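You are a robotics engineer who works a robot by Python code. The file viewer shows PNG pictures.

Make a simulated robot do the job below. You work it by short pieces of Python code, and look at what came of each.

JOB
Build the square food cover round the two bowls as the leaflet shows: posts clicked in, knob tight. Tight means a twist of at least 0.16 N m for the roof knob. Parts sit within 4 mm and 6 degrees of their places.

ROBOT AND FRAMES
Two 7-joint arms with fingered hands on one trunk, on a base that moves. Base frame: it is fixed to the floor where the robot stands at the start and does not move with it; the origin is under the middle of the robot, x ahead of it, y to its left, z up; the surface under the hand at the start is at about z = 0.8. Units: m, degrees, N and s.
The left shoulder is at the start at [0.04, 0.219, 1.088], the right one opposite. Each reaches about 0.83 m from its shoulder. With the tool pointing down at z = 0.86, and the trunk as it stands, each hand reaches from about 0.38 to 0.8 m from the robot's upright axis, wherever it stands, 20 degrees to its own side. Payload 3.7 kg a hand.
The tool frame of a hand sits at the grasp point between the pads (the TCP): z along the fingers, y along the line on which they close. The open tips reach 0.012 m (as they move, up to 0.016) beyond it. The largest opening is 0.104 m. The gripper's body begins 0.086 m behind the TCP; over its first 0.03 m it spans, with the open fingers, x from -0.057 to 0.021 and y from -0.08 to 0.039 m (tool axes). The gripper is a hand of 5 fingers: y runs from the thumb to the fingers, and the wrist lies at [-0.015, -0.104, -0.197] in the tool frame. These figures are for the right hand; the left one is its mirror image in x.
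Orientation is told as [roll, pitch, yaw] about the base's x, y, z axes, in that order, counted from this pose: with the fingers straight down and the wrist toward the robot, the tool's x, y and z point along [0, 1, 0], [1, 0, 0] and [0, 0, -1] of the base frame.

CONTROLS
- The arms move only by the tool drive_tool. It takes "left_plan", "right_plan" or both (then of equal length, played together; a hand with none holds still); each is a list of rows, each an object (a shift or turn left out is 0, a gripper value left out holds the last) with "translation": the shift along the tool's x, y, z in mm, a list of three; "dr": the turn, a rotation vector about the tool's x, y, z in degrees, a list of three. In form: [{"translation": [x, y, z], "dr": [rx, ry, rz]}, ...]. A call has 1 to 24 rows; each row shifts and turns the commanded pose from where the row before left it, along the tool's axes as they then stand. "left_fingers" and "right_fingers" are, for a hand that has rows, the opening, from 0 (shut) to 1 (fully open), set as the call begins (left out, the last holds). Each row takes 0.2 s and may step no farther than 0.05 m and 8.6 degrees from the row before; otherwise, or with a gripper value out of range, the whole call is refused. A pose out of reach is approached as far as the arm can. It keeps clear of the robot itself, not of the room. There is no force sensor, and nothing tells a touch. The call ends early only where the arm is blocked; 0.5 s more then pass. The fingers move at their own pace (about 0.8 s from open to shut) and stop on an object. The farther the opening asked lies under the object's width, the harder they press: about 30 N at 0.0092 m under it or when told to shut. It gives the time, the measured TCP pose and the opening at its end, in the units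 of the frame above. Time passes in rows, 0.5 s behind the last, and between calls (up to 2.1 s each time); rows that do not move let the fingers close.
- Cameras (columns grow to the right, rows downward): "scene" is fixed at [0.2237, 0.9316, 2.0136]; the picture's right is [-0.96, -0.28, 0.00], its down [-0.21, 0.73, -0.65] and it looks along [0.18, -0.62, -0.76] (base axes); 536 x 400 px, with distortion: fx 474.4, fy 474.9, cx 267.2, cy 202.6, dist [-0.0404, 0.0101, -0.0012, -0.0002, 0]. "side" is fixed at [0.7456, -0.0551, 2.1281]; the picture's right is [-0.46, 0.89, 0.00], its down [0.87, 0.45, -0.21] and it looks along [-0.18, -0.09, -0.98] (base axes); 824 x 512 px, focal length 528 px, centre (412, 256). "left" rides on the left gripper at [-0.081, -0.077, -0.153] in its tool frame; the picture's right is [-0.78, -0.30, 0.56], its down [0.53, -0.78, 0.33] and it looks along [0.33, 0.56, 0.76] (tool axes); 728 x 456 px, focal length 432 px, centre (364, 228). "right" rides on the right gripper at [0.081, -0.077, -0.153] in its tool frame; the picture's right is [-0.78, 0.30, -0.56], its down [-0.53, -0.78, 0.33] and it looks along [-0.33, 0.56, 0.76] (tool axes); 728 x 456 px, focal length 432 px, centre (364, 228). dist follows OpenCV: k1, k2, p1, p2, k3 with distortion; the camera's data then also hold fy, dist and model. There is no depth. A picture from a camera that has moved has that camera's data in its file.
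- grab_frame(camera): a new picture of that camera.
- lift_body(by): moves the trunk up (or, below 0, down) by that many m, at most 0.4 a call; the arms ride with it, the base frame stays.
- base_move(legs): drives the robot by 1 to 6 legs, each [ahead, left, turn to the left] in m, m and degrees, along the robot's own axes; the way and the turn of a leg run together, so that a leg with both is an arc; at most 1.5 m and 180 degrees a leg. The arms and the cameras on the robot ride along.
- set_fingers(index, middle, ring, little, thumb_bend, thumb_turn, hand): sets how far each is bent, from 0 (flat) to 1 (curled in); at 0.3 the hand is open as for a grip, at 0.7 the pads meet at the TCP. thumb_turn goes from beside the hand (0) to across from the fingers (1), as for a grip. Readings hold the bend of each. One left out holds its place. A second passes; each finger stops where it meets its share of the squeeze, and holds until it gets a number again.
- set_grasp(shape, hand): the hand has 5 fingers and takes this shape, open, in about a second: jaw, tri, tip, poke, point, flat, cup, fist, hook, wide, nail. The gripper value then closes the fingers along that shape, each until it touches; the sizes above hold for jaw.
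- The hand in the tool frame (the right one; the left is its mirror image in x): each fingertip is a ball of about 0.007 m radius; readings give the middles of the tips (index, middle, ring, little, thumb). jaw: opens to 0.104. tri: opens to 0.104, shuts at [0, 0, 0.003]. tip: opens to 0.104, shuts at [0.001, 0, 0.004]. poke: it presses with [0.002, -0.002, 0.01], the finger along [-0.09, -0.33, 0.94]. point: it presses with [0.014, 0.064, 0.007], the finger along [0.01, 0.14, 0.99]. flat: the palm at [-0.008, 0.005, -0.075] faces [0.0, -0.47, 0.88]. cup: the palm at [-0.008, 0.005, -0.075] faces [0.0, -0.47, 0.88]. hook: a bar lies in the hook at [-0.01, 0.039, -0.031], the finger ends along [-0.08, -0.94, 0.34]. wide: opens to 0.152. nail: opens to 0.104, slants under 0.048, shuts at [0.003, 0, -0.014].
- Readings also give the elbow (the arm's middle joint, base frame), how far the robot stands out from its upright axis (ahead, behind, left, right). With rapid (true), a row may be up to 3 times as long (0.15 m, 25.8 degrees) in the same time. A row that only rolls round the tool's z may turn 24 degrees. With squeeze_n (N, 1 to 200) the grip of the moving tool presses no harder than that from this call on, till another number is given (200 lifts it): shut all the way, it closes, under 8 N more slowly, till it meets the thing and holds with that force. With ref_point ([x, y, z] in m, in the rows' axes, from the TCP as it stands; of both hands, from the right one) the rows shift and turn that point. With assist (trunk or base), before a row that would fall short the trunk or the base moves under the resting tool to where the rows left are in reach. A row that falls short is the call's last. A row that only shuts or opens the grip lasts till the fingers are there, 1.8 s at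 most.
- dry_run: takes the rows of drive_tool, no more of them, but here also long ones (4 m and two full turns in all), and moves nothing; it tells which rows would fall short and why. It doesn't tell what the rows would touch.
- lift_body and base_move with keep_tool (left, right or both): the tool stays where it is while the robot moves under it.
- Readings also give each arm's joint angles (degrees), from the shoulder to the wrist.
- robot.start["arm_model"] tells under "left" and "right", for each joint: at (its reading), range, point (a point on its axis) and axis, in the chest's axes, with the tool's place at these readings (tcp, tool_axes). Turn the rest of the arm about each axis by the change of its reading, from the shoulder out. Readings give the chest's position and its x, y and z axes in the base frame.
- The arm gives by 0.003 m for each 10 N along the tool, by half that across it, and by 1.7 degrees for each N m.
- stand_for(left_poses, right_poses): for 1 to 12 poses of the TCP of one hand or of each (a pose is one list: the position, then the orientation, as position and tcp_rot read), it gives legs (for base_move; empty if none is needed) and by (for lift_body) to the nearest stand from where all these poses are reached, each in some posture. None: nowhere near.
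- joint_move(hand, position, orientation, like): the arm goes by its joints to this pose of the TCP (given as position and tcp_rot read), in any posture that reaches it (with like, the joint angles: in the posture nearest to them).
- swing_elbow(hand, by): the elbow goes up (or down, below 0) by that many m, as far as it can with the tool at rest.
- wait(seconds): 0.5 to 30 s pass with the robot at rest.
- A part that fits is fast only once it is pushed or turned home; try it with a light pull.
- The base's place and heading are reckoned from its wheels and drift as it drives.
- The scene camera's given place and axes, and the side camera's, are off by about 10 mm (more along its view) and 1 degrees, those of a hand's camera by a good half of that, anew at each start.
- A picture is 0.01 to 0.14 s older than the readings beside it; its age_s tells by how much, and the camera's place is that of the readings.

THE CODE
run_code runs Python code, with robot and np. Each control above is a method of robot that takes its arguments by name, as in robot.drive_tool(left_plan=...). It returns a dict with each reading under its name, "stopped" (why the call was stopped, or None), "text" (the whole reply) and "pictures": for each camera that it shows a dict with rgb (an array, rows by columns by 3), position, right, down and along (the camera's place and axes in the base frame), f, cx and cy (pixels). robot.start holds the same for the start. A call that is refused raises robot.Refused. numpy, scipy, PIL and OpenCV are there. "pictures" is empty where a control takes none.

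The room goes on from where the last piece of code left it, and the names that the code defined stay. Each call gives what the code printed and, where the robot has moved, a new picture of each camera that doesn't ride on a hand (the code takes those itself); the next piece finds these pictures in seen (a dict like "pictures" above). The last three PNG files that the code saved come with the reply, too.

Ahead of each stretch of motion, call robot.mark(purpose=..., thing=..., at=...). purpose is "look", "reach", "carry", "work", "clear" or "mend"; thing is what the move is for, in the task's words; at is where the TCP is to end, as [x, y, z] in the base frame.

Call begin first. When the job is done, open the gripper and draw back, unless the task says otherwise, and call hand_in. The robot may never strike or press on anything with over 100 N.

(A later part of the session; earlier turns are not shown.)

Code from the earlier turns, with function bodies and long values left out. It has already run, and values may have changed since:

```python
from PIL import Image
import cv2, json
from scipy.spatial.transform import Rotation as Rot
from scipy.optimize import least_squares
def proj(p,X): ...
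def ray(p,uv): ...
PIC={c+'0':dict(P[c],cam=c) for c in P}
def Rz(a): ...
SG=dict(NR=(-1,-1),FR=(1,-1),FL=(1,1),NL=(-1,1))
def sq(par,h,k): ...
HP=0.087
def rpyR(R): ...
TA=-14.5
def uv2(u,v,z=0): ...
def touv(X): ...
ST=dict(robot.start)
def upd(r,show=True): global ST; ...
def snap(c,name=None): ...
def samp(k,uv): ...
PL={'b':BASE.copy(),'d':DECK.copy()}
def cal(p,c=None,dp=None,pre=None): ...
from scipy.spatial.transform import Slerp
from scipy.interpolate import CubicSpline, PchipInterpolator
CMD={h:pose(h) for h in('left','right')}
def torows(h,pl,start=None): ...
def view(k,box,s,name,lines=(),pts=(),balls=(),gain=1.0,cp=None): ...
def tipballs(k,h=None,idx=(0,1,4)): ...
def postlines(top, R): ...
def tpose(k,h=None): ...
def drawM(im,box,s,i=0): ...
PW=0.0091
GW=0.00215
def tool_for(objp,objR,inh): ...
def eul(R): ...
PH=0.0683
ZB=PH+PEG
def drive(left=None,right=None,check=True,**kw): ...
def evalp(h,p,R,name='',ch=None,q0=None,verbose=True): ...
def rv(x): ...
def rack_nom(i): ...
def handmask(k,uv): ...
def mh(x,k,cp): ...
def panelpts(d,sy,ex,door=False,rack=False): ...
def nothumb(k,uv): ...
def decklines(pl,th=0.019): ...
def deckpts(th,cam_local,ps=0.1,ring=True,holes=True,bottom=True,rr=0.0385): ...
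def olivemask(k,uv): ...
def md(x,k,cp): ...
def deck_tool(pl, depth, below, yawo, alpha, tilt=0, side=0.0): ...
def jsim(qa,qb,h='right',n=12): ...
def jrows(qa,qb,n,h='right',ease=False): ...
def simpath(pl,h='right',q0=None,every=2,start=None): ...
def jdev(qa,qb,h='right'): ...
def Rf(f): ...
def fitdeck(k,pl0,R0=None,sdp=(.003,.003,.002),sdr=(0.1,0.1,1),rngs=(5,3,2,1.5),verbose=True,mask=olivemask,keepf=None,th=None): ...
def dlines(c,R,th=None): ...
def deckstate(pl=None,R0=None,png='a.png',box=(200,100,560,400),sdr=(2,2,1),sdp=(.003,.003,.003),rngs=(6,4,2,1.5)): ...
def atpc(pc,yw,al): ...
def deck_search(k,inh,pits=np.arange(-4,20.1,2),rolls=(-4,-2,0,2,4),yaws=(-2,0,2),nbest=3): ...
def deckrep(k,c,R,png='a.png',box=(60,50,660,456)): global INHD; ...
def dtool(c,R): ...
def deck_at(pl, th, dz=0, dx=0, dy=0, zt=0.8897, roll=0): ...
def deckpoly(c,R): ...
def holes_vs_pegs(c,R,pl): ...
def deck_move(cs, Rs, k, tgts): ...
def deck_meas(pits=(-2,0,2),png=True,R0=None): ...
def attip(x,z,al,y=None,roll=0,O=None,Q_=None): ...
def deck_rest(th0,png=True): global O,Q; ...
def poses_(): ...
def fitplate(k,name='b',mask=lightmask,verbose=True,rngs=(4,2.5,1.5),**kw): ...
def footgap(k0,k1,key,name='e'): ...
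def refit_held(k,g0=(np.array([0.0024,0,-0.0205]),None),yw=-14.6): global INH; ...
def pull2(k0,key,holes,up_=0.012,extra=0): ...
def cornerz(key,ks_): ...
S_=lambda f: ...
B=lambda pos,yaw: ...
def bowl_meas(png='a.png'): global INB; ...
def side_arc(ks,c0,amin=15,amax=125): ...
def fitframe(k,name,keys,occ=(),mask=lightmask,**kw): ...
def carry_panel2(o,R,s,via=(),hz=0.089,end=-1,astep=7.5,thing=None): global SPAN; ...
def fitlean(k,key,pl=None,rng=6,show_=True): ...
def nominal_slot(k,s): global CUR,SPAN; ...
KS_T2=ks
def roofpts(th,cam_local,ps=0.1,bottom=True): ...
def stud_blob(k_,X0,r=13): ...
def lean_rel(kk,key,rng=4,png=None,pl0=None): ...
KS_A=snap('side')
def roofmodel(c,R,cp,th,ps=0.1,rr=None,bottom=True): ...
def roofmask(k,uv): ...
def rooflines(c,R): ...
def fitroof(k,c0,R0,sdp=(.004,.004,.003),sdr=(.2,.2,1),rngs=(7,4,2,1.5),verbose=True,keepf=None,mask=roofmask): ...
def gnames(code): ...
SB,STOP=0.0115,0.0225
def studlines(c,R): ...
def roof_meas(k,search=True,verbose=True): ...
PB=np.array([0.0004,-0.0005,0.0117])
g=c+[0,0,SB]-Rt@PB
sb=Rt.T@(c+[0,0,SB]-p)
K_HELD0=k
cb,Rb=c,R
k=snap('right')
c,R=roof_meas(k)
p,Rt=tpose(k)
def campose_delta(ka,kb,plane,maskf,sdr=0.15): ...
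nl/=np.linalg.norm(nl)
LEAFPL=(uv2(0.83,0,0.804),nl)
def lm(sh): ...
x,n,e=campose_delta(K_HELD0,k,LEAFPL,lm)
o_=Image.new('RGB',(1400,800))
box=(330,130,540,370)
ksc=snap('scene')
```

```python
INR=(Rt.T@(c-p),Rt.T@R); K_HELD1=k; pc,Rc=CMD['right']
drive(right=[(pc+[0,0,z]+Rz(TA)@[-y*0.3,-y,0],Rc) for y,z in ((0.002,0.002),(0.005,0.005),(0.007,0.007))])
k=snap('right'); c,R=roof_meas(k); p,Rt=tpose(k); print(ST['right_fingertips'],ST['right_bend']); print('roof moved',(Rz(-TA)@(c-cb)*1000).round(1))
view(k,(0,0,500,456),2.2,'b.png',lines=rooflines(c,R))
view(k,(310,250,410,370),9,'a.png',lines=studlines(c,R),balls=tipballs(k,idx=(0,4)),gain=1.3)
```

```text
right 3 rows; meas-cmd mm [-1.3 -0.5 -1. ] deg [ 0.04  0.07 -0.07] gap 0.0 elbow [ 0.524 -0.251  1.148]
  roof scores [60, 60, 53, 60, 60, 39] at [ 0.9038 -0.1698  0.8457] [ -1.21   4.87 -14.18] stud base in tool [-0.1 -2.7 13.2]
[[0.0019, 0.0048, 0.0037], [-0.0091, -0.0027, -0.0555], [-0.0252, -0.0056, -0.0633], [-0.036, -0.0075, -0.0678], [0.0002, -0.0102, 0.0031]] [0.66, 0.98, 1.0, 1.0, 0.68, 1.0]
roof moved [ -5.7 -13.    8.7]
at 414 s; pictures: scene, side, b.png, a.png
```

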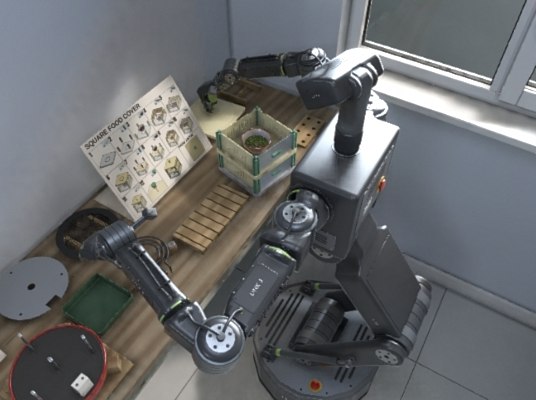

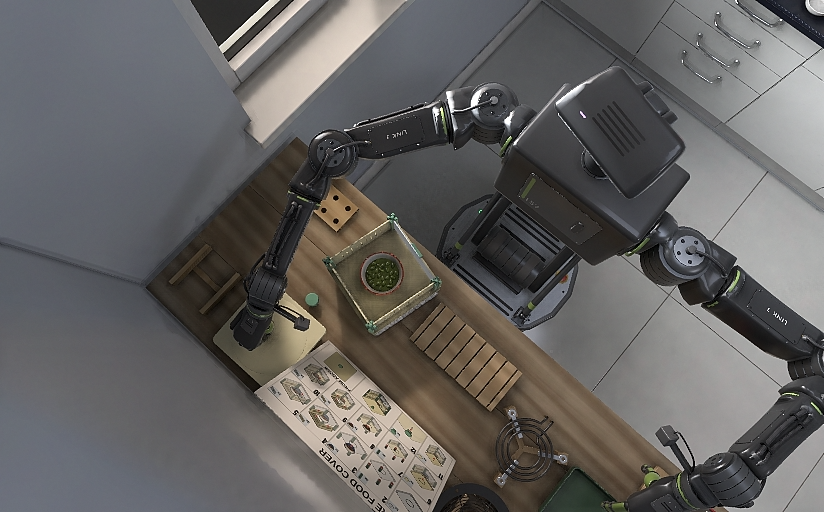

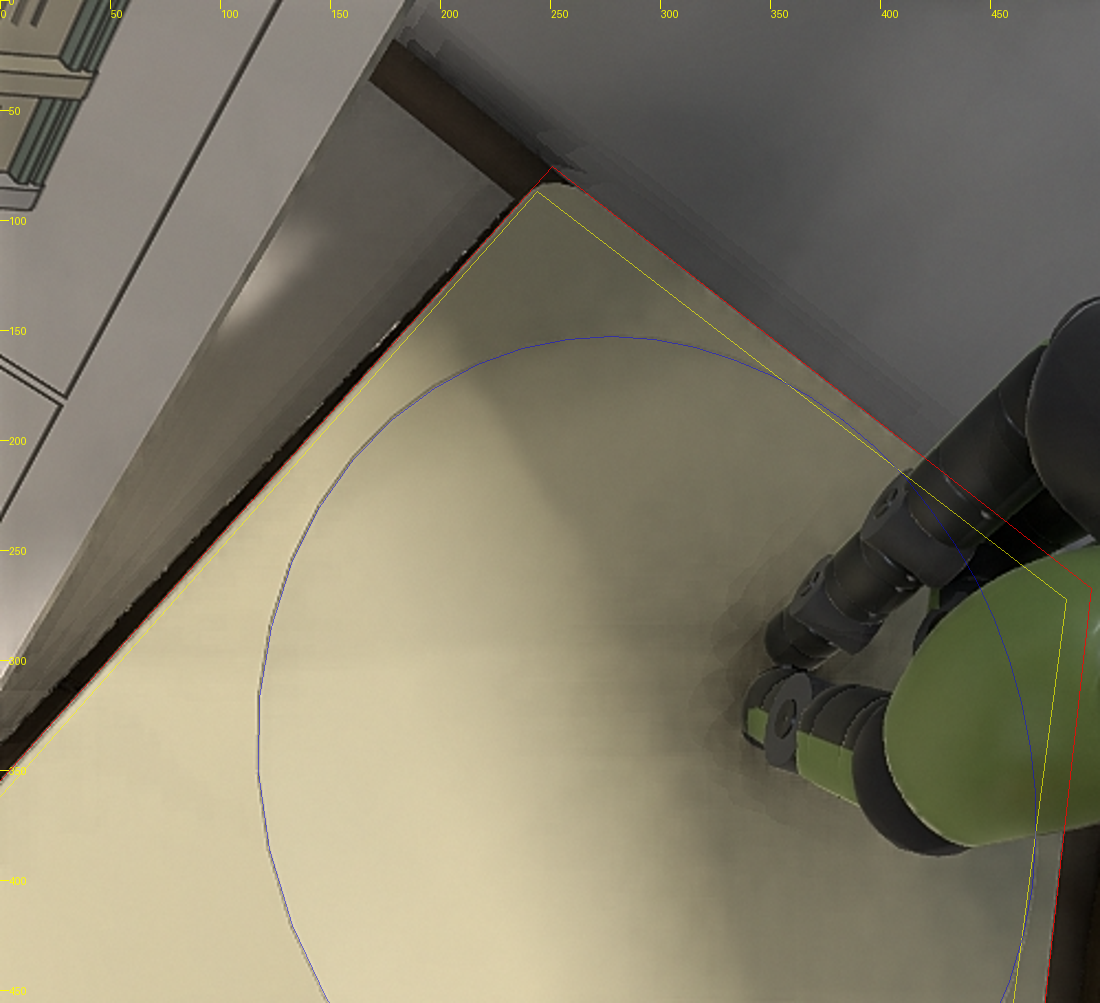

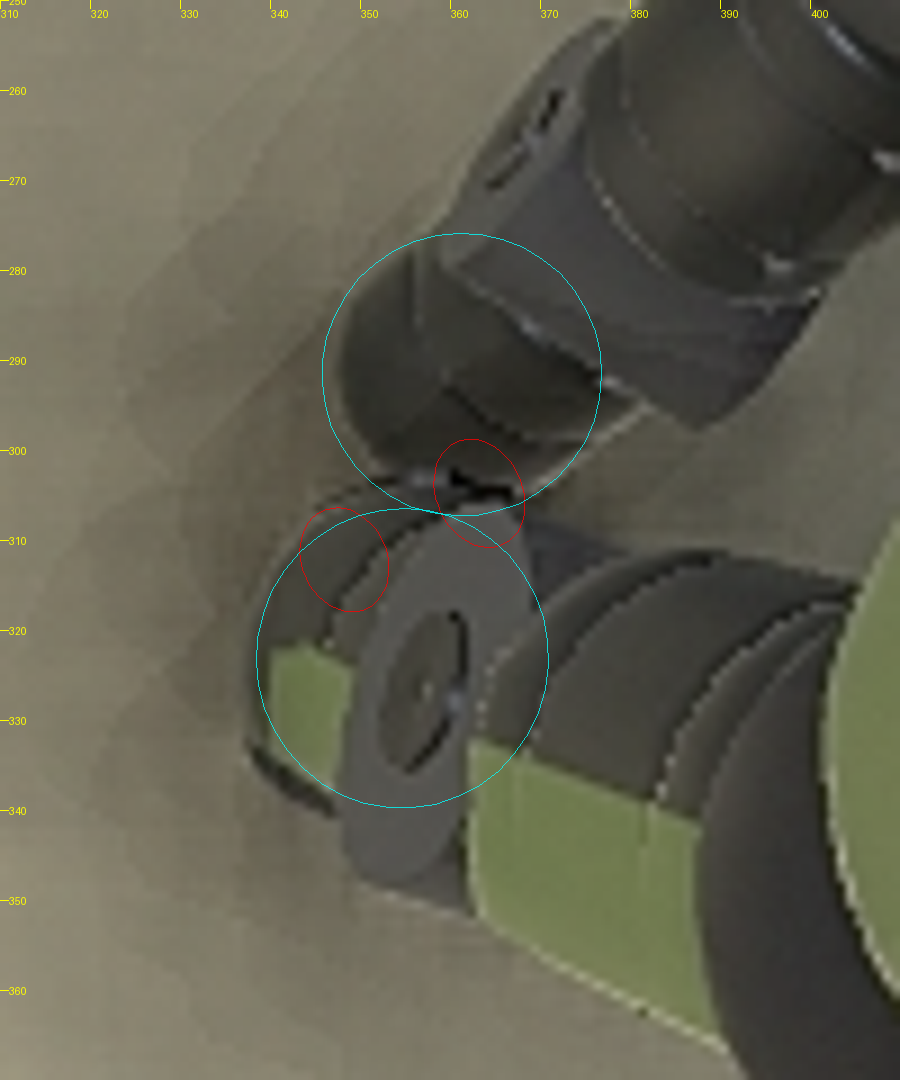

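```python
INR=(Rt.T@(c-p),Rt.T@R); K_HELD2=k; CMD['right']=(p,Rt); Rl=Rz(eul(R)[2]); sl=Slerp([0,1],Rot.from_matrix([R,Rl]))
drive(right=[tool_for(c+[0,0,z]+Rz(TA)@[0,-0.004*a,0],sl(a).as_matrix(),INR) for a,z in ((0.3,0.002),(0.7,0.005),(1,0.008))])
k=snap('right'); c,R=roof_meas(k); p,Rt=tpose(k); print(ST['right_fingertips'],ST['right_bend'],'in hand',eul(INR[1].T@Rt.T@R),ST['clock'])
INR=(Rt.T@(c-p),Rt.T@R); K_HELD3=k
upd(robot.wait(seconds=1.0))
k=snap('right'); c,R=roof_meas(k,search=False); p,Rt=tpose(k); print(ST['right_fingertips'],ST['right_bend'],'in hand',eul(INR[1].T@Rt.T@R),ST['clock'])
view(k,(0,0,500,456),2.2,'b.png',lines=rooflines(c,R))
o_=Image.new('RGB',(1400,840)); box=(320,250,420,370); o_.paste(view(K_HELD3,box,7,None,gain=1.5),(0,0)); o_.paste(view(k,box,7,None,gain=1.5),(700,0)); o_.save('a.png')
```

```text
right 3 rows; meas-cmd mm [ 0.1 -0.8  0.1] deg [-0.25 -0.15 -0.1 ] gap 0.0 elbow [ 0.511 -0.269  1.151]
  roof scores [59, 59, 55, 59, 59, 59] at [ 0.9022 -0.1753  0.8548] [  0.09  -2.65 -12.64] stud base in tool [-0.4 -3.8 13.2]
[[0.0011, 0.0042, 0.0036], [-0.0083, -0.002, -0.0578], [-0.0247, -0.0045, -0.0651], [-0.0371, -0.0041, -0.0704], [-0.0003, -0.0122, 0.003]] [0.68, 1.0, 1.0, 1.0, 0.68, 1.0] in hand [ 0.2  -2.59  1.66] 414.7
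  roof scores [59] at [ 0.9019 -0.1749  0.8545] [  0.36  -0.97 -11.9 ] stud base in tool [-0.4 -3.9 13.1]
[[0.0011, 0.0042, 0.0036], [-0.0083, -0.002, -0.0578], [-0.0247, -0.0045, -0.0651], [-0.0371, -0.0041, -0.0704], [0.0004, -0.0112, 0.0023]] [0.68, 1.0, 1.0, 1.0, 0.68, 1.0] in hand [0.31 1.6  0.71] 415.7
at 416 s; pictures: scene, side, b.png, a.png
```

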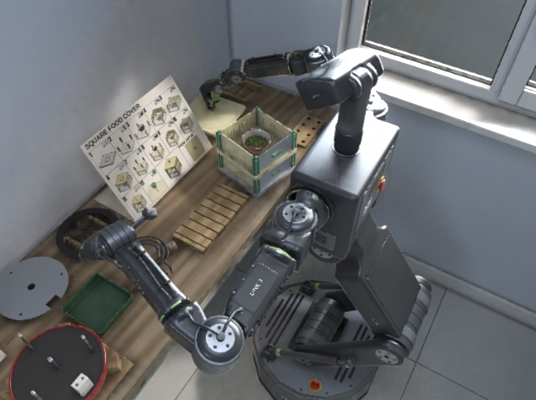

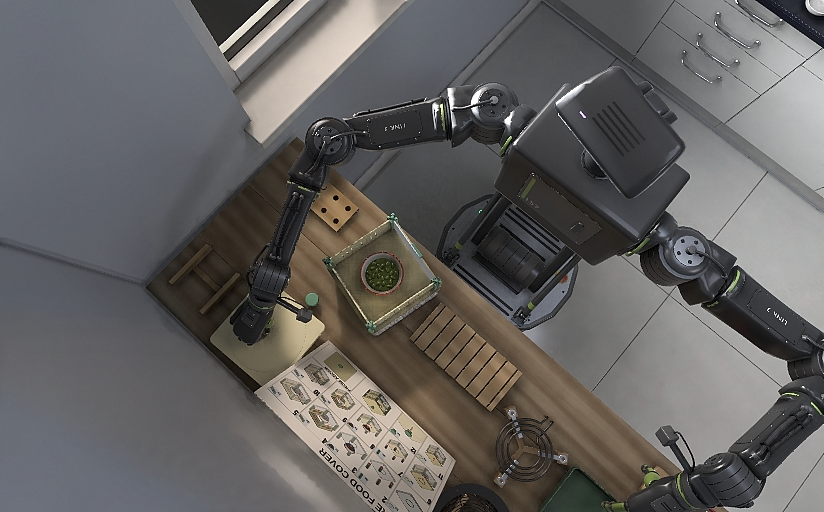

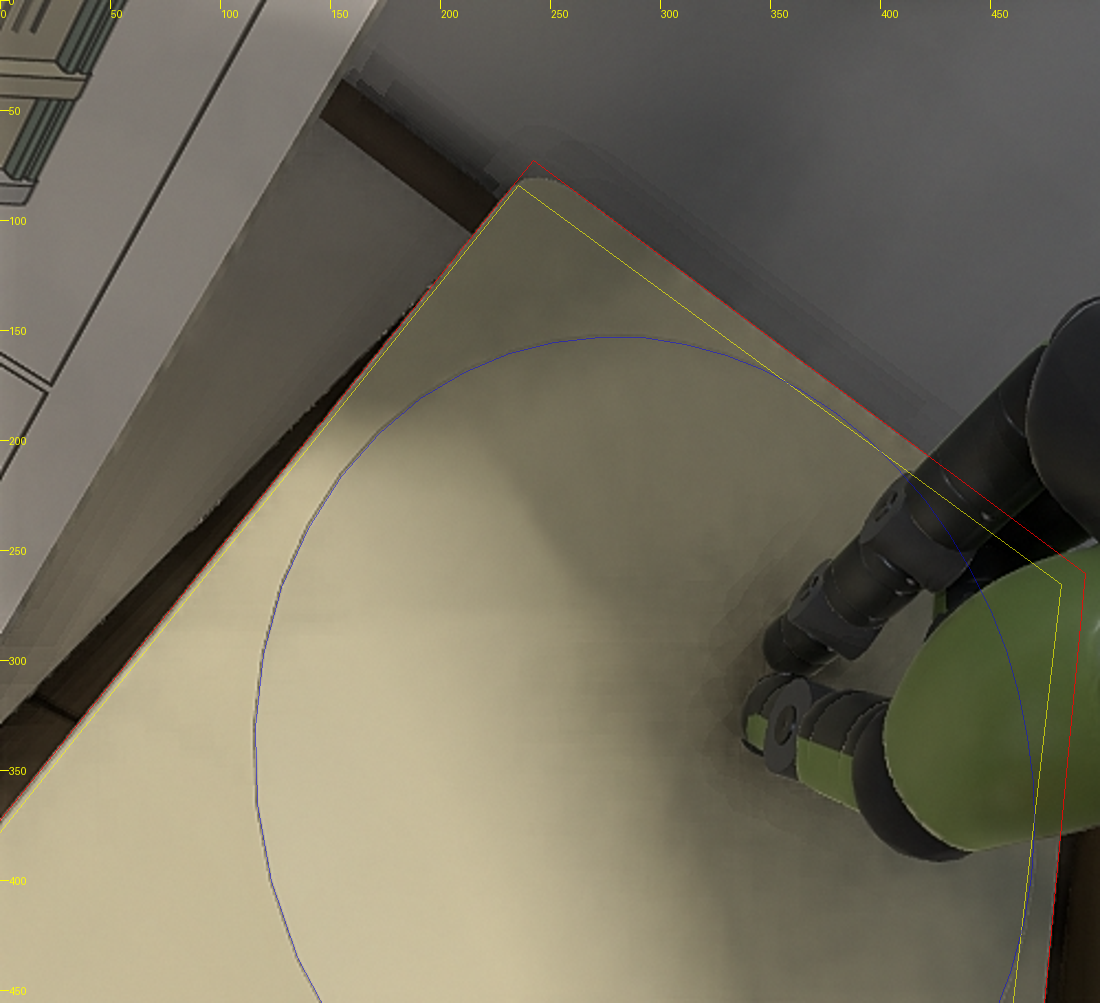

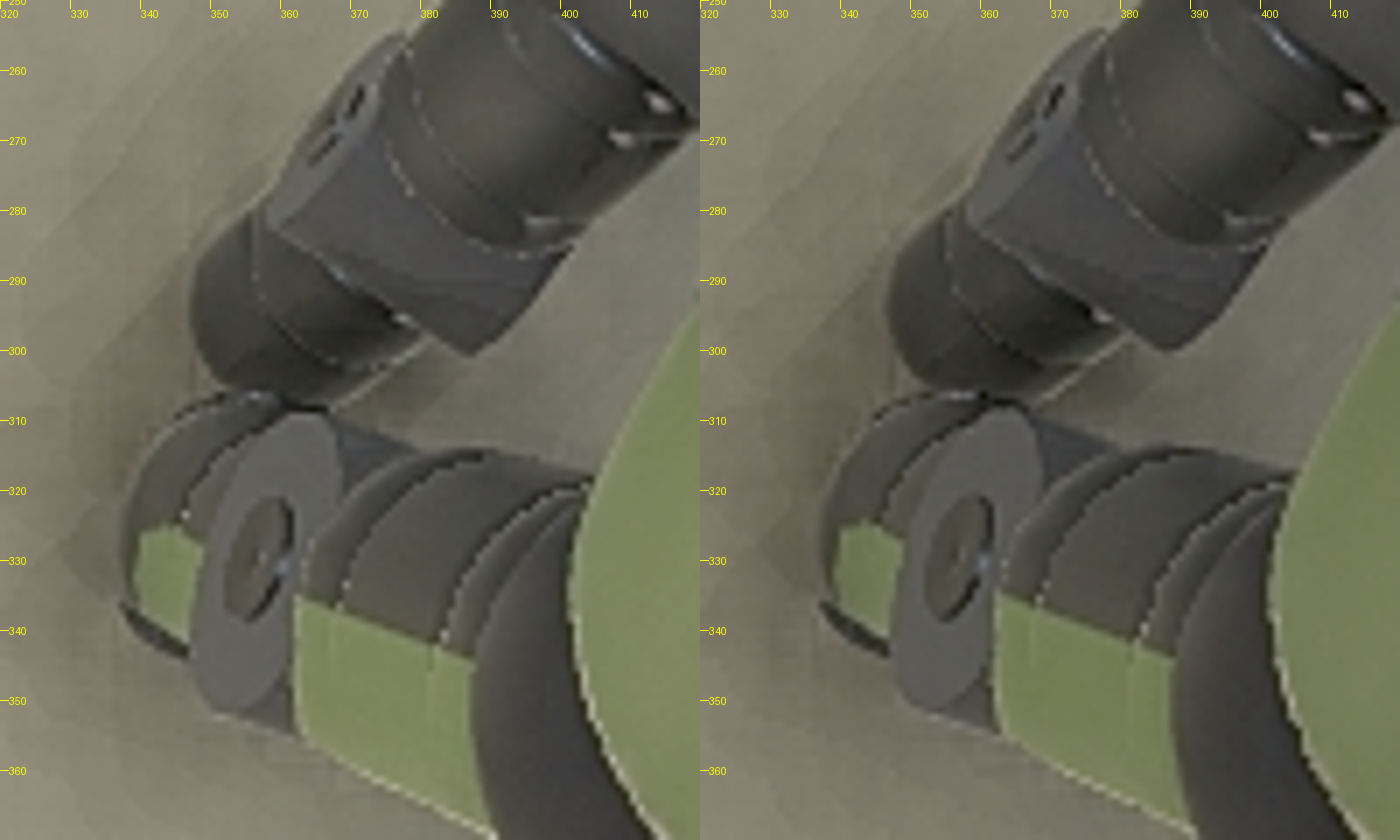

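```python
INR=(Rt.T@(c-p),Rt.T@R); K_HELD4=k; CMD['right']=(p,Rt)
RTK=0.011; ZSEAT=PL['e'][2]+PH+RTK-0.0005
Rl=Rz(eul(R)[2]); Rin=Rt.T@R; print('hand rpy',rpyR(Rt))
def carry_rows(n=24,hz=0.021,pitch_fix=0.0):
    cu=touv(c); w=np.array([cu,[cu[0]-0.006,-0.180,0.90],[cu[0]-0.025,-0.182,0.975],[0.825,-0.175,1.022],[0.72,-0.105,1.024],touv(np.r_[PL['e'][:2],ZSEAT+hz])])
    s=np.r_[0,np.cumsum(np.linalg.norm(np.diff(w,axis=0),axis=1))]; f=PchipInterpolator(s,w); t=np.arange(1,n+1)/n
    v=np.minimum(1,np.minimum((np.arange(n)+0.7)/4.5,(n-np.arange(n)-0.4)/6.5)); a=np.cumsum(v)/v.sum(); ty=np.clip((t-0.08)/0.8,0,1); b=ty**3*(10-15*ty+6*ty**2)
    out=[]
    for ai,bi in zip(a,b):
        Ri=Rz((1-bi)*eul(R)[2]+bi*PL['e'][3])@Rl.T@R; out.append((uv2(*f(ai*s[-1])),Ri))
    return out
cr=carry_rows(); pl=[tool_for(a,b,INR) for a,b in cr]
for (a,b) in cr[::2]:
    C_=np.array([touv(a+b@[x*0.098,y*0.098,-RTK]) for x,y in ((1,1),(-1,1),(-1,-1),(1,-1))]); print(touv(a).round(3),'far-left',C_[0].round(3),'leaf u',round(0.83+(C_[0,2]-0.804)*0.586,3),'near-left',C_[1].round(3),'umax',C_[:,0].max().round(3))
d=robot.dry_run(right_plan=torows('right',pl)); print(d['text'])
d=robot.dry_run(right_plan=torows('right',pl[1::2]+[tool_for(np.r_[PL['e'][:2],ZSEAT-0.012],cr[-1][1],INR)])); print(d['text'])
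evalp('right',*pl[-1],'hover'); evalp('right',*tool_for(np.r_[PL['e'][:2],ZSEAT],cr[-1][1],INR),'seat');
```

```text
hand rpy [  0.8022  -4.9803 -11.8052]
[ 0.902 -0.175  0.858] far-left [ 0.995 -0.073  0.849] leaf u 0.857 near-left [ 0.799 -0.082  0.846] umax 1.004
[ 0.899 -0.178  0.88 ] far-left [ 0.993 -0.076  0.872] leaf u 0.87 near-left [ 0.797 -0.085  0.868] umax 1.001
[ 0.892 -0.181  0.922] far-left [ 0.987 -0.079  0.914] leaf u 0.894 near-left [ 0.791 -0.086  0.91 ] umax 0.994
[ 0.88  -0.182  0.967] far-left [ 0.977 -0.083  0.959] leaf u 0.921 near-left [ 0.781 -0.085  0.955] umax 0.979
[ 0.853 -0.18   1.007] far-left [ 0.954 -0.085  0.998] leaf u 0.944 near-left [ 0.758 -0.078  0.995] umax 0.954
[ 0.815 -0.172  1.022] far-left [ 0.921 -0.083  1.014] leaf u 0.953 near-left [ 0.726 -0.066  1.01 ] umax 0.921
[ 0.777 -0.148  1.023] far-left [ 0.888 -0.065  1.015] leaf u 0.953 near-left [ 0.694 -0.037  1.011] umax 0.888
[ 0.738 -0.117  1.024] far-left [ 0.853 -0.04   1.015] leaf u 0.954 near-left [ 0.661 -0.002  1.012] umax 0.853
[ 0.698 -0.092  1.023] far-left [ 0.816 -0.019  1.014] leaf u 0.953 near-left [0.626 0.026 1.011] umax 0.816
[ 0.662 -0.071  1.016] far-left [ 0.781 -0.     1.007] leaf u 0.949 near-left [0.591 0.048 1.004] umax 0.781
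[ 0.636 -0.058  1.01 ] far-left [0.756 0.013 1.001] leaf u 0.945 near-left [0.566 0.062 0.998] umax 0.756
[ 0.623 -0.051  1.006] far-left [0.743 0.02  0.997] leaf u 0.943 near-left [0.553 0.068 0.994] umax 0.743
every row is in reach
right fingertips at the last pose, as now bent (base frame): [[0.597, -0.205, 1.027], [0.581, -0.21, 1.088], [0.571, -0.223, 1.094], [0.564, -0.233, 1.099], [0.582, -0.2, 1.027]]
every row is in reach
right fingertips at the last pose, as now bent (base frame): [[0.597, -0.205, 0.994], [0.581, -0.21, 1.055], [0.571, -0.223, 1.061], [0.564, -0.233, 1.066], [0.582, -0.2, 0.993]]
right hover      e=  0.1 margin    3 (J4) [ 123   57 -115  141   62  -83  100] elbow [ 0.43 -0.32  1.27] wrist [ 0.5  -0.04  1.22]
right seat       e=  0.1 margin    3 (J4) [ 119   57 -115  141   57  -84  102] elbow [ 0.44 -0.32  1.26] wrist [ 0.5  -0.04  1.2 ]
at 416 s; pictures: scene, side
```

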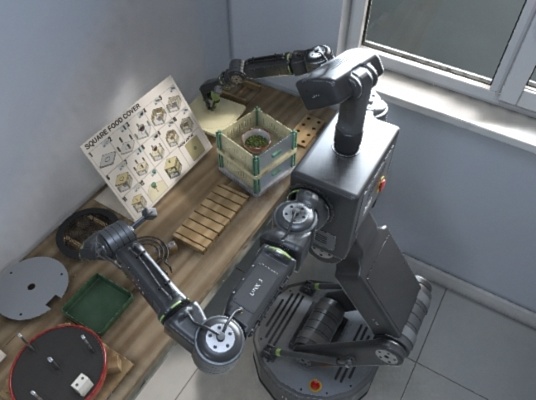

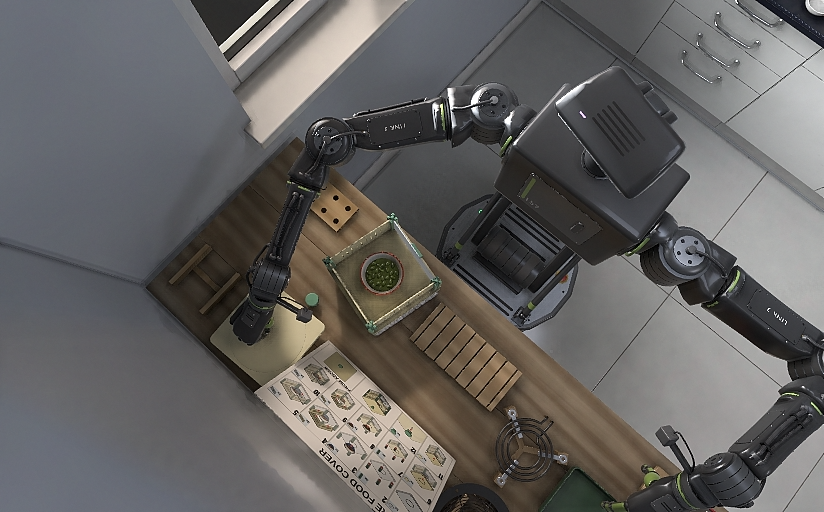

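```python
Rmean=R@rv([0,-0.8,0]); INR=(INR[0],Rt.T@Rmean); cr=carry_rows(hz=0.022); cr=[(a,Rz(eul(b)[2])@Slerp([0,1],Rot.from_matrix([Rz(-eul(Rmean)[2])@Rmean,np.eye(3)]))(min(1,(i+1)/10)).as_matrix()) for i,(a,b) in enumerate(cr)]
pl=[tool_for(a,b,INR) for a,b in cr]; print(rpyR(pl[0][1]),rpyR(pl[-1][1]))
robot.mark(purpose='carry',thing='roof',at=list(pl[-1][0]-[0,0,0.022]))
drive(right=pl)
k=snap('right'); ks=snap('side'); c,R=roof_meas(k); p,Rt=tpose(k); print(ST['right_fingertips'],ST['right_bend'],'in hand',eul(INR[1].T@Rt.T@R),ST['clock'])
view(k,(0,0,600,456),2.2,'b.png',lines=rooflines(c,R))
view(ks,(305,190,465,350),6,'a.png',lines=rooflines(c,R)[:1],pts=[sq(PL['e'],HP,n)+[0,0,ZB] for n in SG])
```

```text
[  0.7667  -4.8034 -11.7928] [  0.4471  -3.2116 -28.7455]
right 24 rows; meas-cmd mm [-0.3  0.4 -0.8] deg [ 0.01  0.12 -0.06] gap 0.0 elbow [ 0.44  -0.32   1.246]
  roof scores [67, 67, 36, 67, 63, 67] at [ 0.6209 -0.0501  1.0063] [  1.49   0.84 -22.24] stud base in tool [-1.1 -3.4 13.5]
[[0.0011, 0.0042, 0.0036], [-0.0083, -0.002, -0.0578], [-0.0247, -0.0045, -0.0651], [-0.0371, -0.0041, -0.0704], [0.0004, -0.0112, 0.0023]] [0.68, 1.0, 1.0, 1.0, 0.68, 1.0] in hand [1.52 0.83 6.69] 420.9
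at 421 s; pictures: scene, side, b.png, a.png
```

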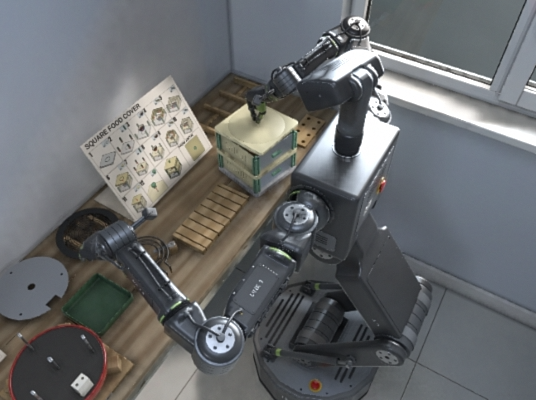

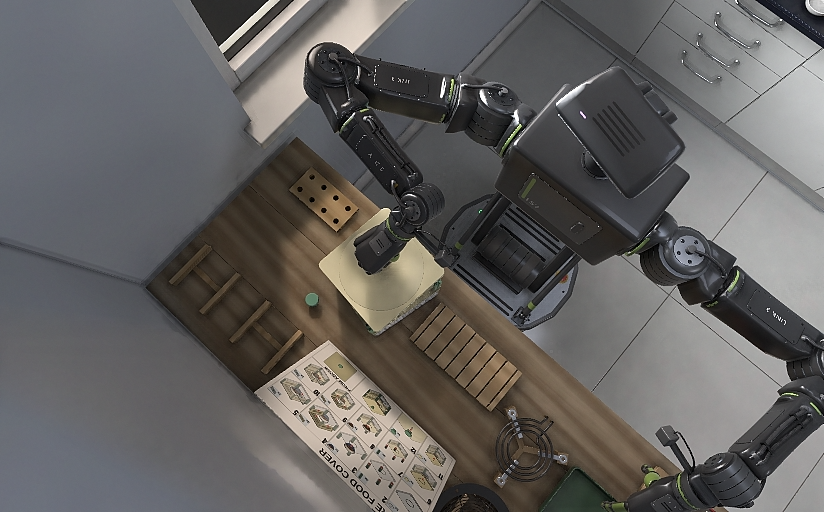

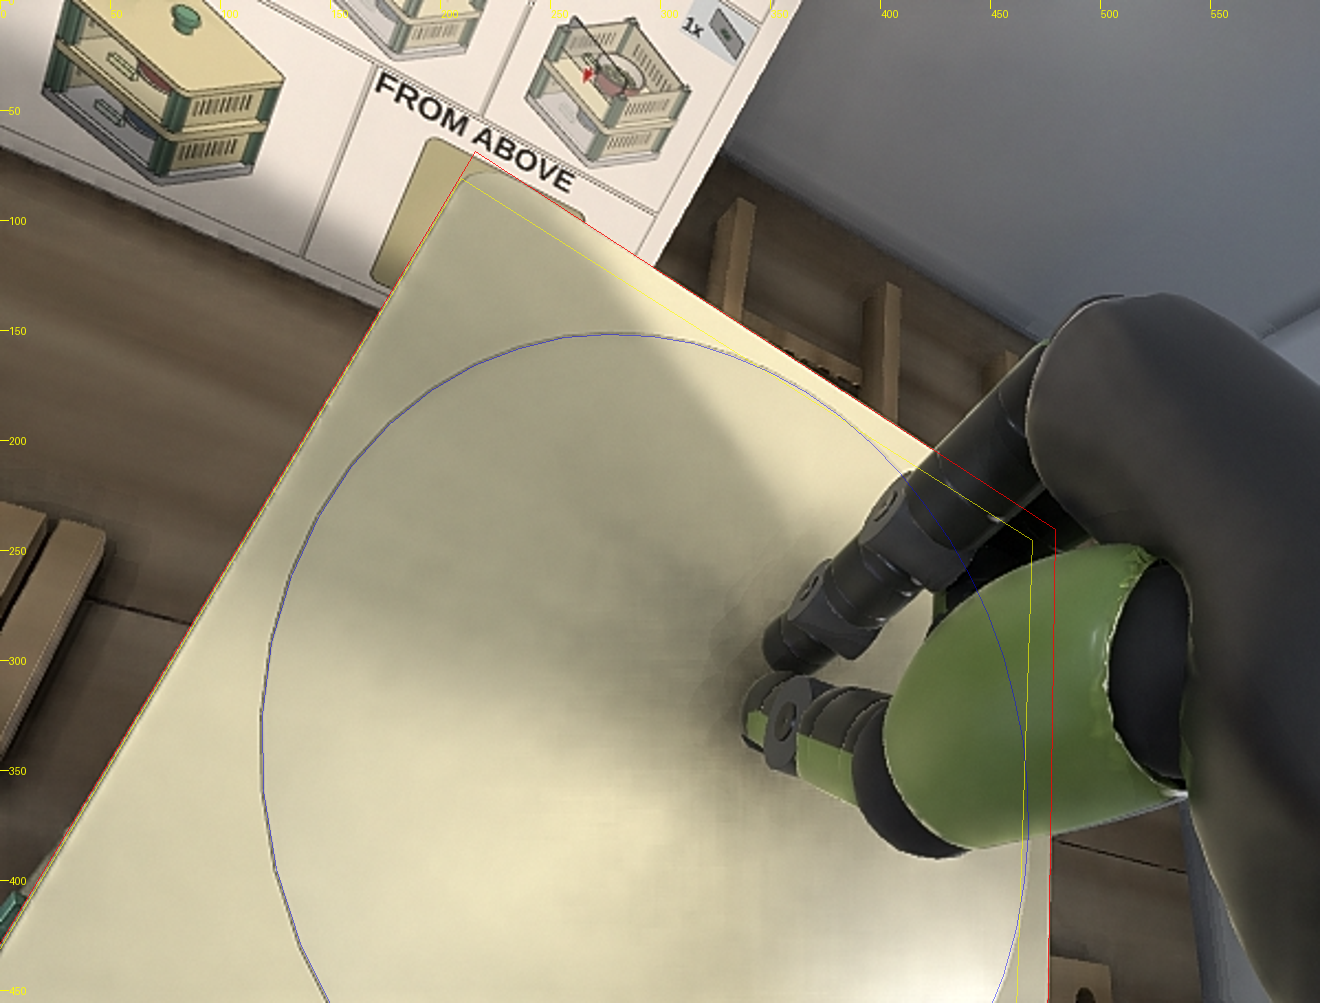

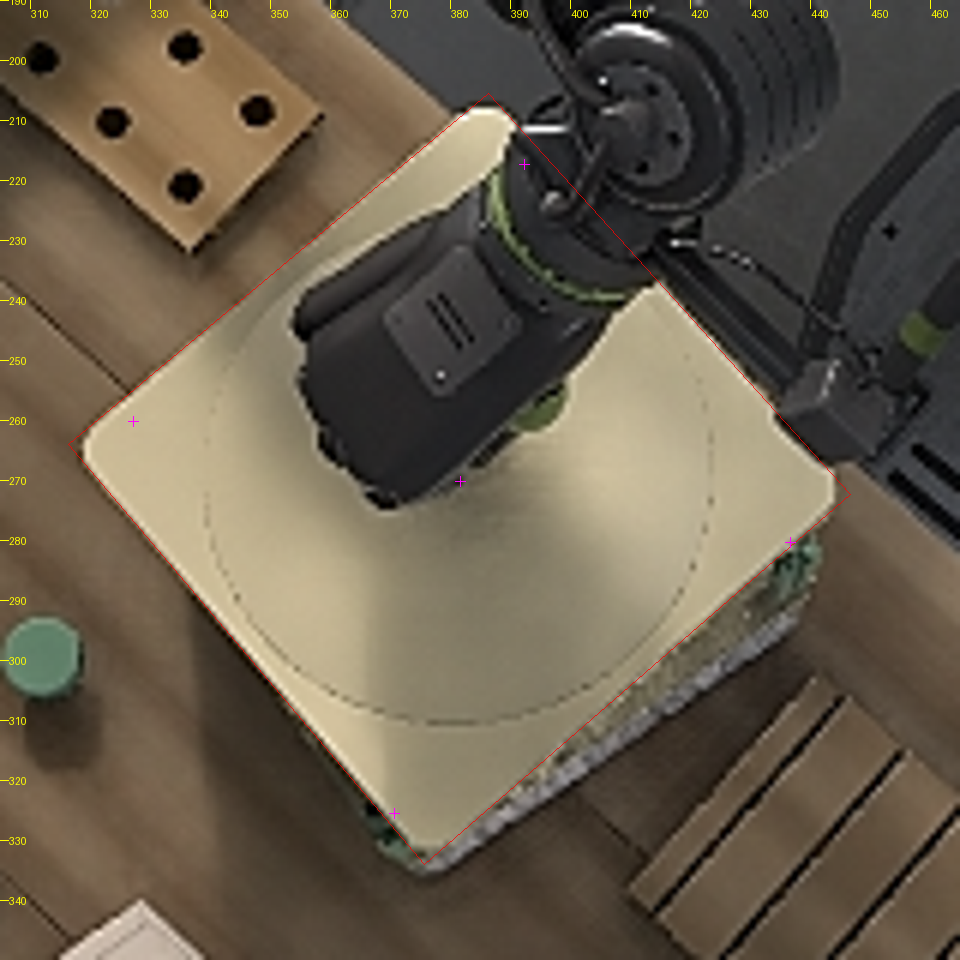

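```python
cs_=cal(PIC[KS_A]); print(PW,GW)
def pegscore(kk,b,yaw):
    rc=(PW+GW)/2 if GW<PW else 0.006; X=np.array([b+Rz(yaw)@[a*rc,b_*rc,PH] for a in(-1,1) for b_ in(-1,1)]+[b+[0,0,ZB]]); G=np.array([b+Rz(yaw)@[a*0.0075,b_*0.0075,PH] for a,b_ in((1,0),(-1,0),(0,1),(0,-1))])
    V=samp(kk,proj(cs_,X)); gr=V[:,1]-V[:,0]+0.25*V[:,1]; return gr[:4].mean()+0.5*gr[4]
for kk in (KS_A,KS_T2):
  D_={}
  for n in ('NR','FR','FL','NL'):
    b=sq(PL['e'],HP,n); g=np.arange(-0.003,0.0031,0.0002); S=np.array([[pegscore(kk,b+Rz(PL['e'][3])@[x,y,0],PL['e'][3]) for y in g] for x in g]); W_=np.clip(S-0.93*S.max(),0,None); D_[n]=np.array([(W_.sum(1)@g),(W_.sum(0)@g)])/W_.sum()
  print(kk,{n:(v*1000).round(1) for n,v in D_.items()})
ims=[]
for n in ('NR','FR','FL','NL'):
    b=sq(PL['e'],HP,n); u=proj(cs_,b+[0,0,ZB]); ims.append(view(KS_A,(u[0]-9,u[1]-8,u[0]+9,u[1]+10),25,None,lines=postlines(b+[0,0,ZB],Rz(PL['e'][3]))[:2],gain=1.2))
o_=Image.new('RGB',(910,910))
for i,im in enumerate(ims): o_.paste(im,((i%2)*455,(i//2)*455))
o_.save('a.png')
def sidemask(k,uv): return olivemask(k,uv)|(samp(k,uv+[2,2]).min(-1)>150)
def roof_side(ks,c,R,png=None,keepf=None):
    cs,Rs,sc=fitroof(ks,c,R,sdp=(.003,.003,.0001),sdr=(.02,.02,1.5),rngs=(2.5,1.5,1.2),mask=None,verbose=False,keepf=keepf)
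    Q_=Rz(-PL['e'][3]); hb=[cs+Rs@[SG[n][0]*HP,SG[n][1]*HP,-RTK]-sq(PL['e'],HP,n)-[0,0,PH] for n in ('NR','FR','FL','NL')]
    print('  side: score',round(sc),'centre off',(Q_@(cs-PL['e'][:3])*1000).round(1)[:2],'yaw off',round(eul(Rs)[2]-PL['e'][3],2),'side-hand',(Q_@(cs-c)*1000).round(1)[:2],round(eul(Rs)[2]-eul(R)[2],2),'holes',[(Q_@h*1000).round(1) for h in hb])
    if png: box=(305,195,460,345); im=view(ks,box,6,None,lines=rooflines(cs,Rs)[:1]); drawM(im,box,6).save(png)
    return cs,Rs
cs,Rs=roof_side(ks,c,R,png='b.png')
```

```text
0.0091 0.00215
side275 {'NR': array([-0.2, -1.6]), 'FR': array([ 0.3, -1. ]), 'FL': array([ 0.2, -0.6]), 'NL': array([ 0.6, -0.4])}
side262 {'NR': array([-0.7, -2.6]), 'FR': array([-0.9, -2. ]), 'FL': array([-0.3, -1.9]), 'NL': array([-0.9,  1.4])}
  side: score 89 centre off [-0.8 -0.4] yaw off 7.02 side-hand [-0.4 -0.3] 0.39 holes [array([ 10.3, -10.1,  20.2]), array([ 9. , 11.1, 17.7]), array([-12.2,   9.8,  22.2]), array([-10.9, -11.5,  24.8])]
at 421 s; pictures: a.png, b.png
```

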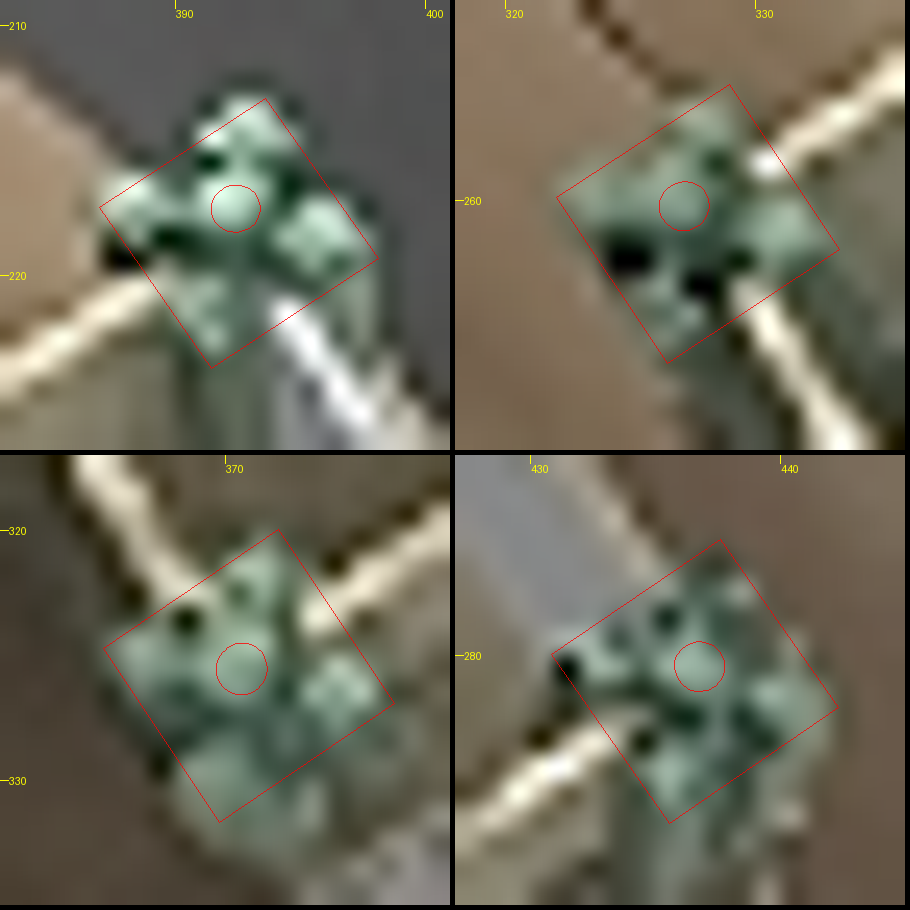

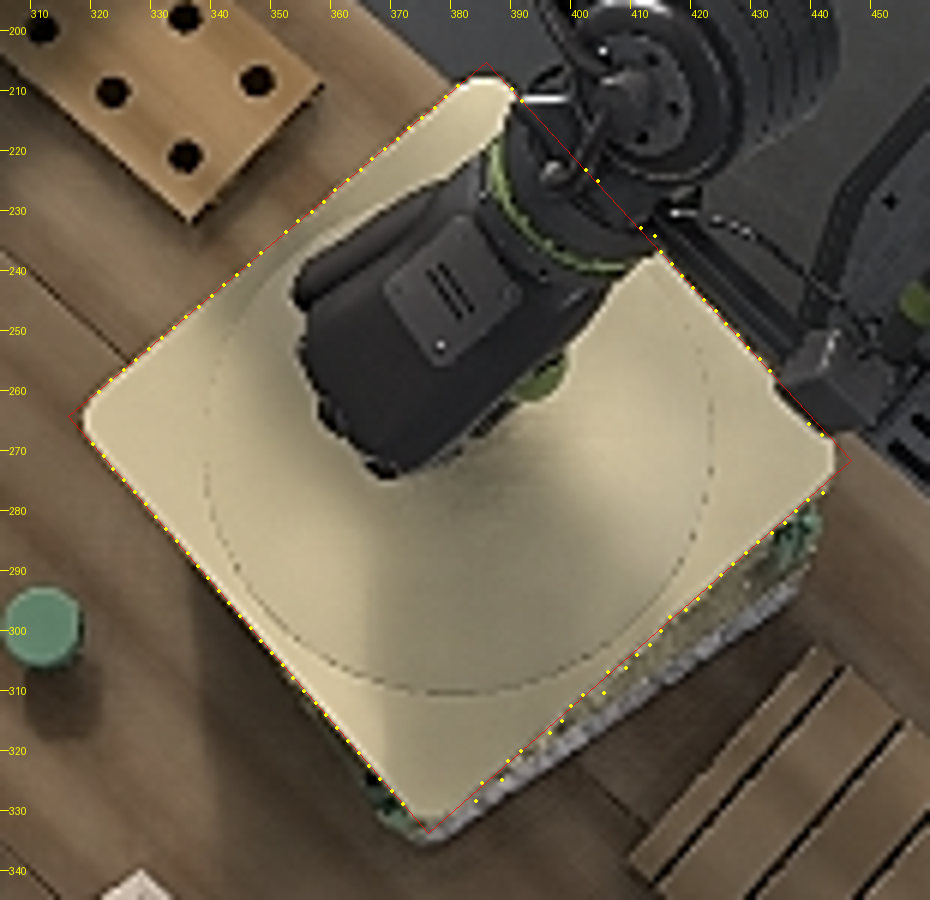

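```python
PEGOFF=Rz(PL['e'][3])@[0.0002,-0.0005,0]
def roof_to(k,cs,Rs,hz,n=8,lev=0.7,yawg=1.0,extra=0):
    global INR
    p,Rt=tpose(k); CMD['right']=(p,Rt); INR0=(Rt.T@(cs-p),Rt.T@Rs); e=eul(Rs); tilt=Rz(-e[2])@Rs
    Rn=Rz(e[2]+yawg*(PL['e'][3]-e[2]))@Slerp([0,1],Rot.from_matrix([tilt,np.eye(3)]))(lev).as_matrix(); cn=np.r_[PL['e'][:2],ZSEAT+hz]+PEGOFF; sl=Slerp([0,1],Rot.from_matrix([Rs,Rn]))
    t=np.arange(1,n+1)/n; b=t**2*(3-2*t)
    drive(right=[tool_for(cs+(cn-cs)*a,sl(a).as_matrix(),INR0) for a in b]+[tool_for(cn,Rn,INR0)]*extra)
def roof_look(png='b.png',search=True):
    global INR
    k=snap('right'); ks=snap('side'); c,R=roof_meas(k,search=search); p,Rt=tpose(k); print('  in hand change',eul(INR[1].T@Rt.T@R),ST['right_fingertips'][0],ST['right_fingertips'][4],ST['clock']); INR=(Rt.T@(c-p),Rt.T@R)
    cs,Rs=roof_side(ks,c,R,png=png); return k,c,R,cs,Rs
INR=(Rt.T@(c-p),Rt.T@R)
roof_to(k,cs,Rs,0.015,n=9)
k,c,R,cs,Rs=roof_look()
```

```text
right 9 rows; meas-cmd mm [ 0.5 -0.3 -0.3] deg [ 0.37 -0.25  0.28] gap 0.0 elbow [ 0.454 -0.311  1.248]
  roof scores [57, 64, 64, 51, 39, 64] at [ 0.6248 -0.0507  0.9984] [  1.05   0.35 -29.22] stud base in tool [-0.9 -2.9 14. ]
  in hand change [ 0.24 -0.01 -0.24] [0.0011, 0.0042, 0.0036] [0.0004, -0.0112, 0.0023] 422.8
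  side: score 95 centre off [ 2.2 -0.6] yaw off -0.19 side-hand [-1.3 -0.8] 0.16 holes [array([ 1.8, -0.1, 12.2]), array([ 1.8, -0.7, 11.2]), array([ 2.5, -0.7, 14.4]), array([ 2.5, -0.1, 15.4])]
at 423 s; pictures: scene, side, b.png
```

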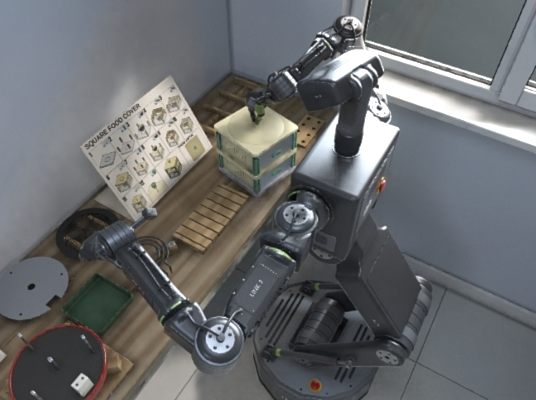

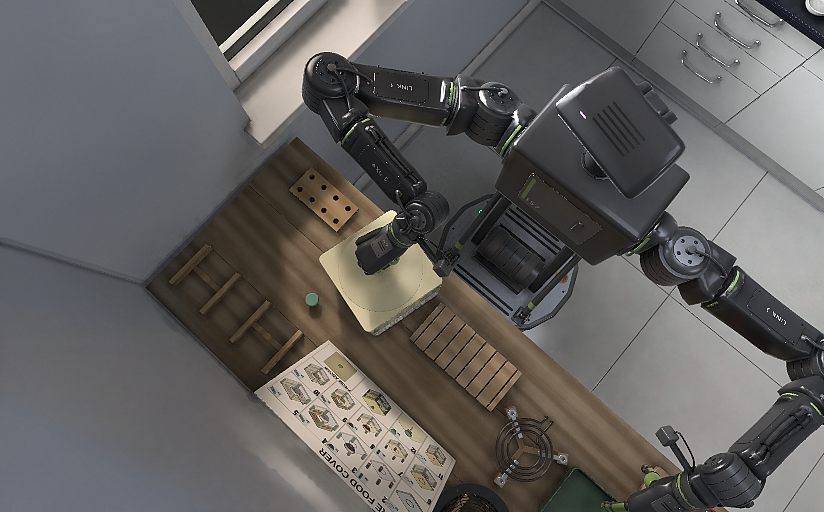

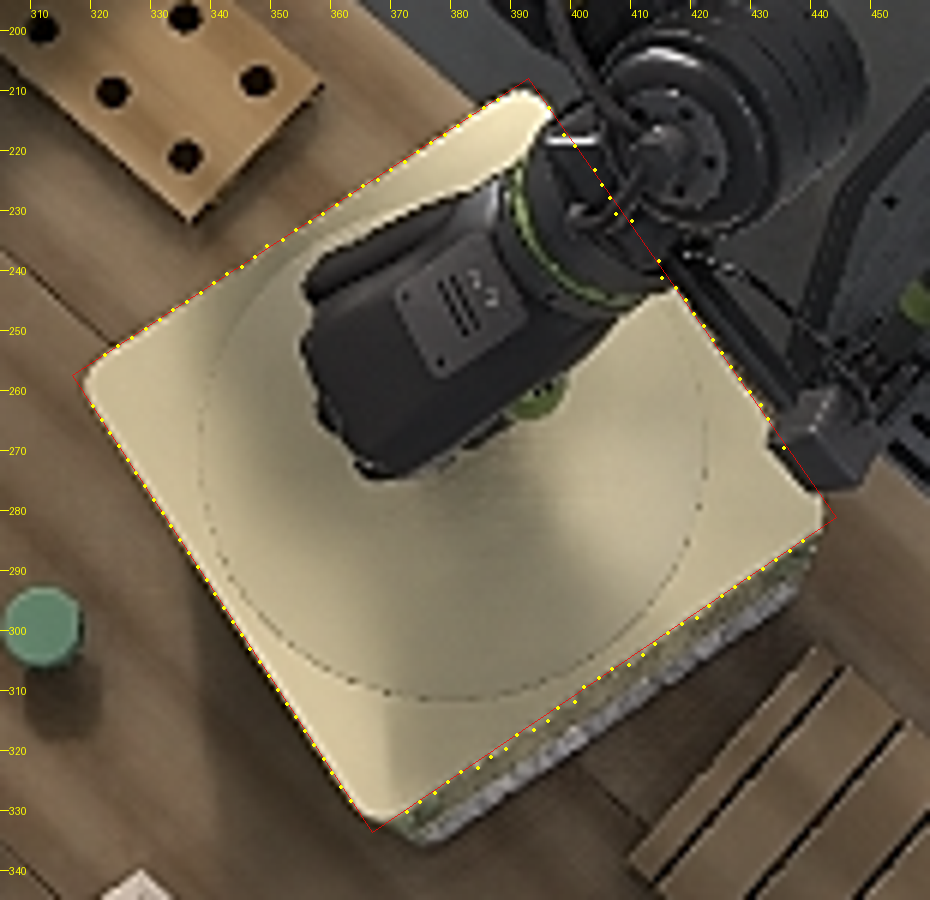

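```python
p,Rt=tpose(k); CMD['right']=(p,Rt); INR0=(Rt.T@(cs-p),Rt.T@Rs); e=eul(Rs)
Rn=Rz(PL['e'][3])@Slerp([0,1],Rot.from_matrix([Rz(-e[2])@Rs,np.eye(3)]))(0.7).as_matrix(); cn=np.r_[PL['e'][:2],ZSEAT]+PEGOFF; sl=Slerp([0,1],Rot.from_matrix([Rs,Rn])); h0=cs[2]-ZSEAT
rows=[tool_for(np.r_[(cs+(cn-cs)*a)[:2],ZSEAT+z],sl(a).as_matrix(),INR0) for a,z in ((0.5,h0-0.0005),(1,h0-0.0015),(1,0.0095),(1,0.007),(1,0.0045))]
drive(right=rows)
k,c,R,cs,Rs=roof_look()
```

```text
right 5 rows; meas-cmd mm [-0.3  1.5  1.2] deg [-0.17  0.1  -0.17] gap 0.0 elbow [ 0.458 -0.305  1.251]
  roof scores [64, 64, 64, 57, 64, 64] at [ 0.6216 -0.0508  0.9901] [ -0.3    0.6  -29.01] stud base in tool [-1.1 -2.9 13.9]
  in hand change [-0.46  0.45  0.22] [0.0011, 0.0042, 0.0036] [0.0009, -0.0097, 0.0036] 424.1
  side: score 101 centre off [-0.2 -0.8] yaw off -0.11 side-hand [-0.7 -0.1] 0.03 holes [array([-0.5, -0.6,  6.4]), array([-0.5, -1. ,  4.6]), array([-0.1, -1. ,  3.7]), array([-0.1, -0.7,  5.5])]
at 424 s; pictures: scene, side, b.png
```

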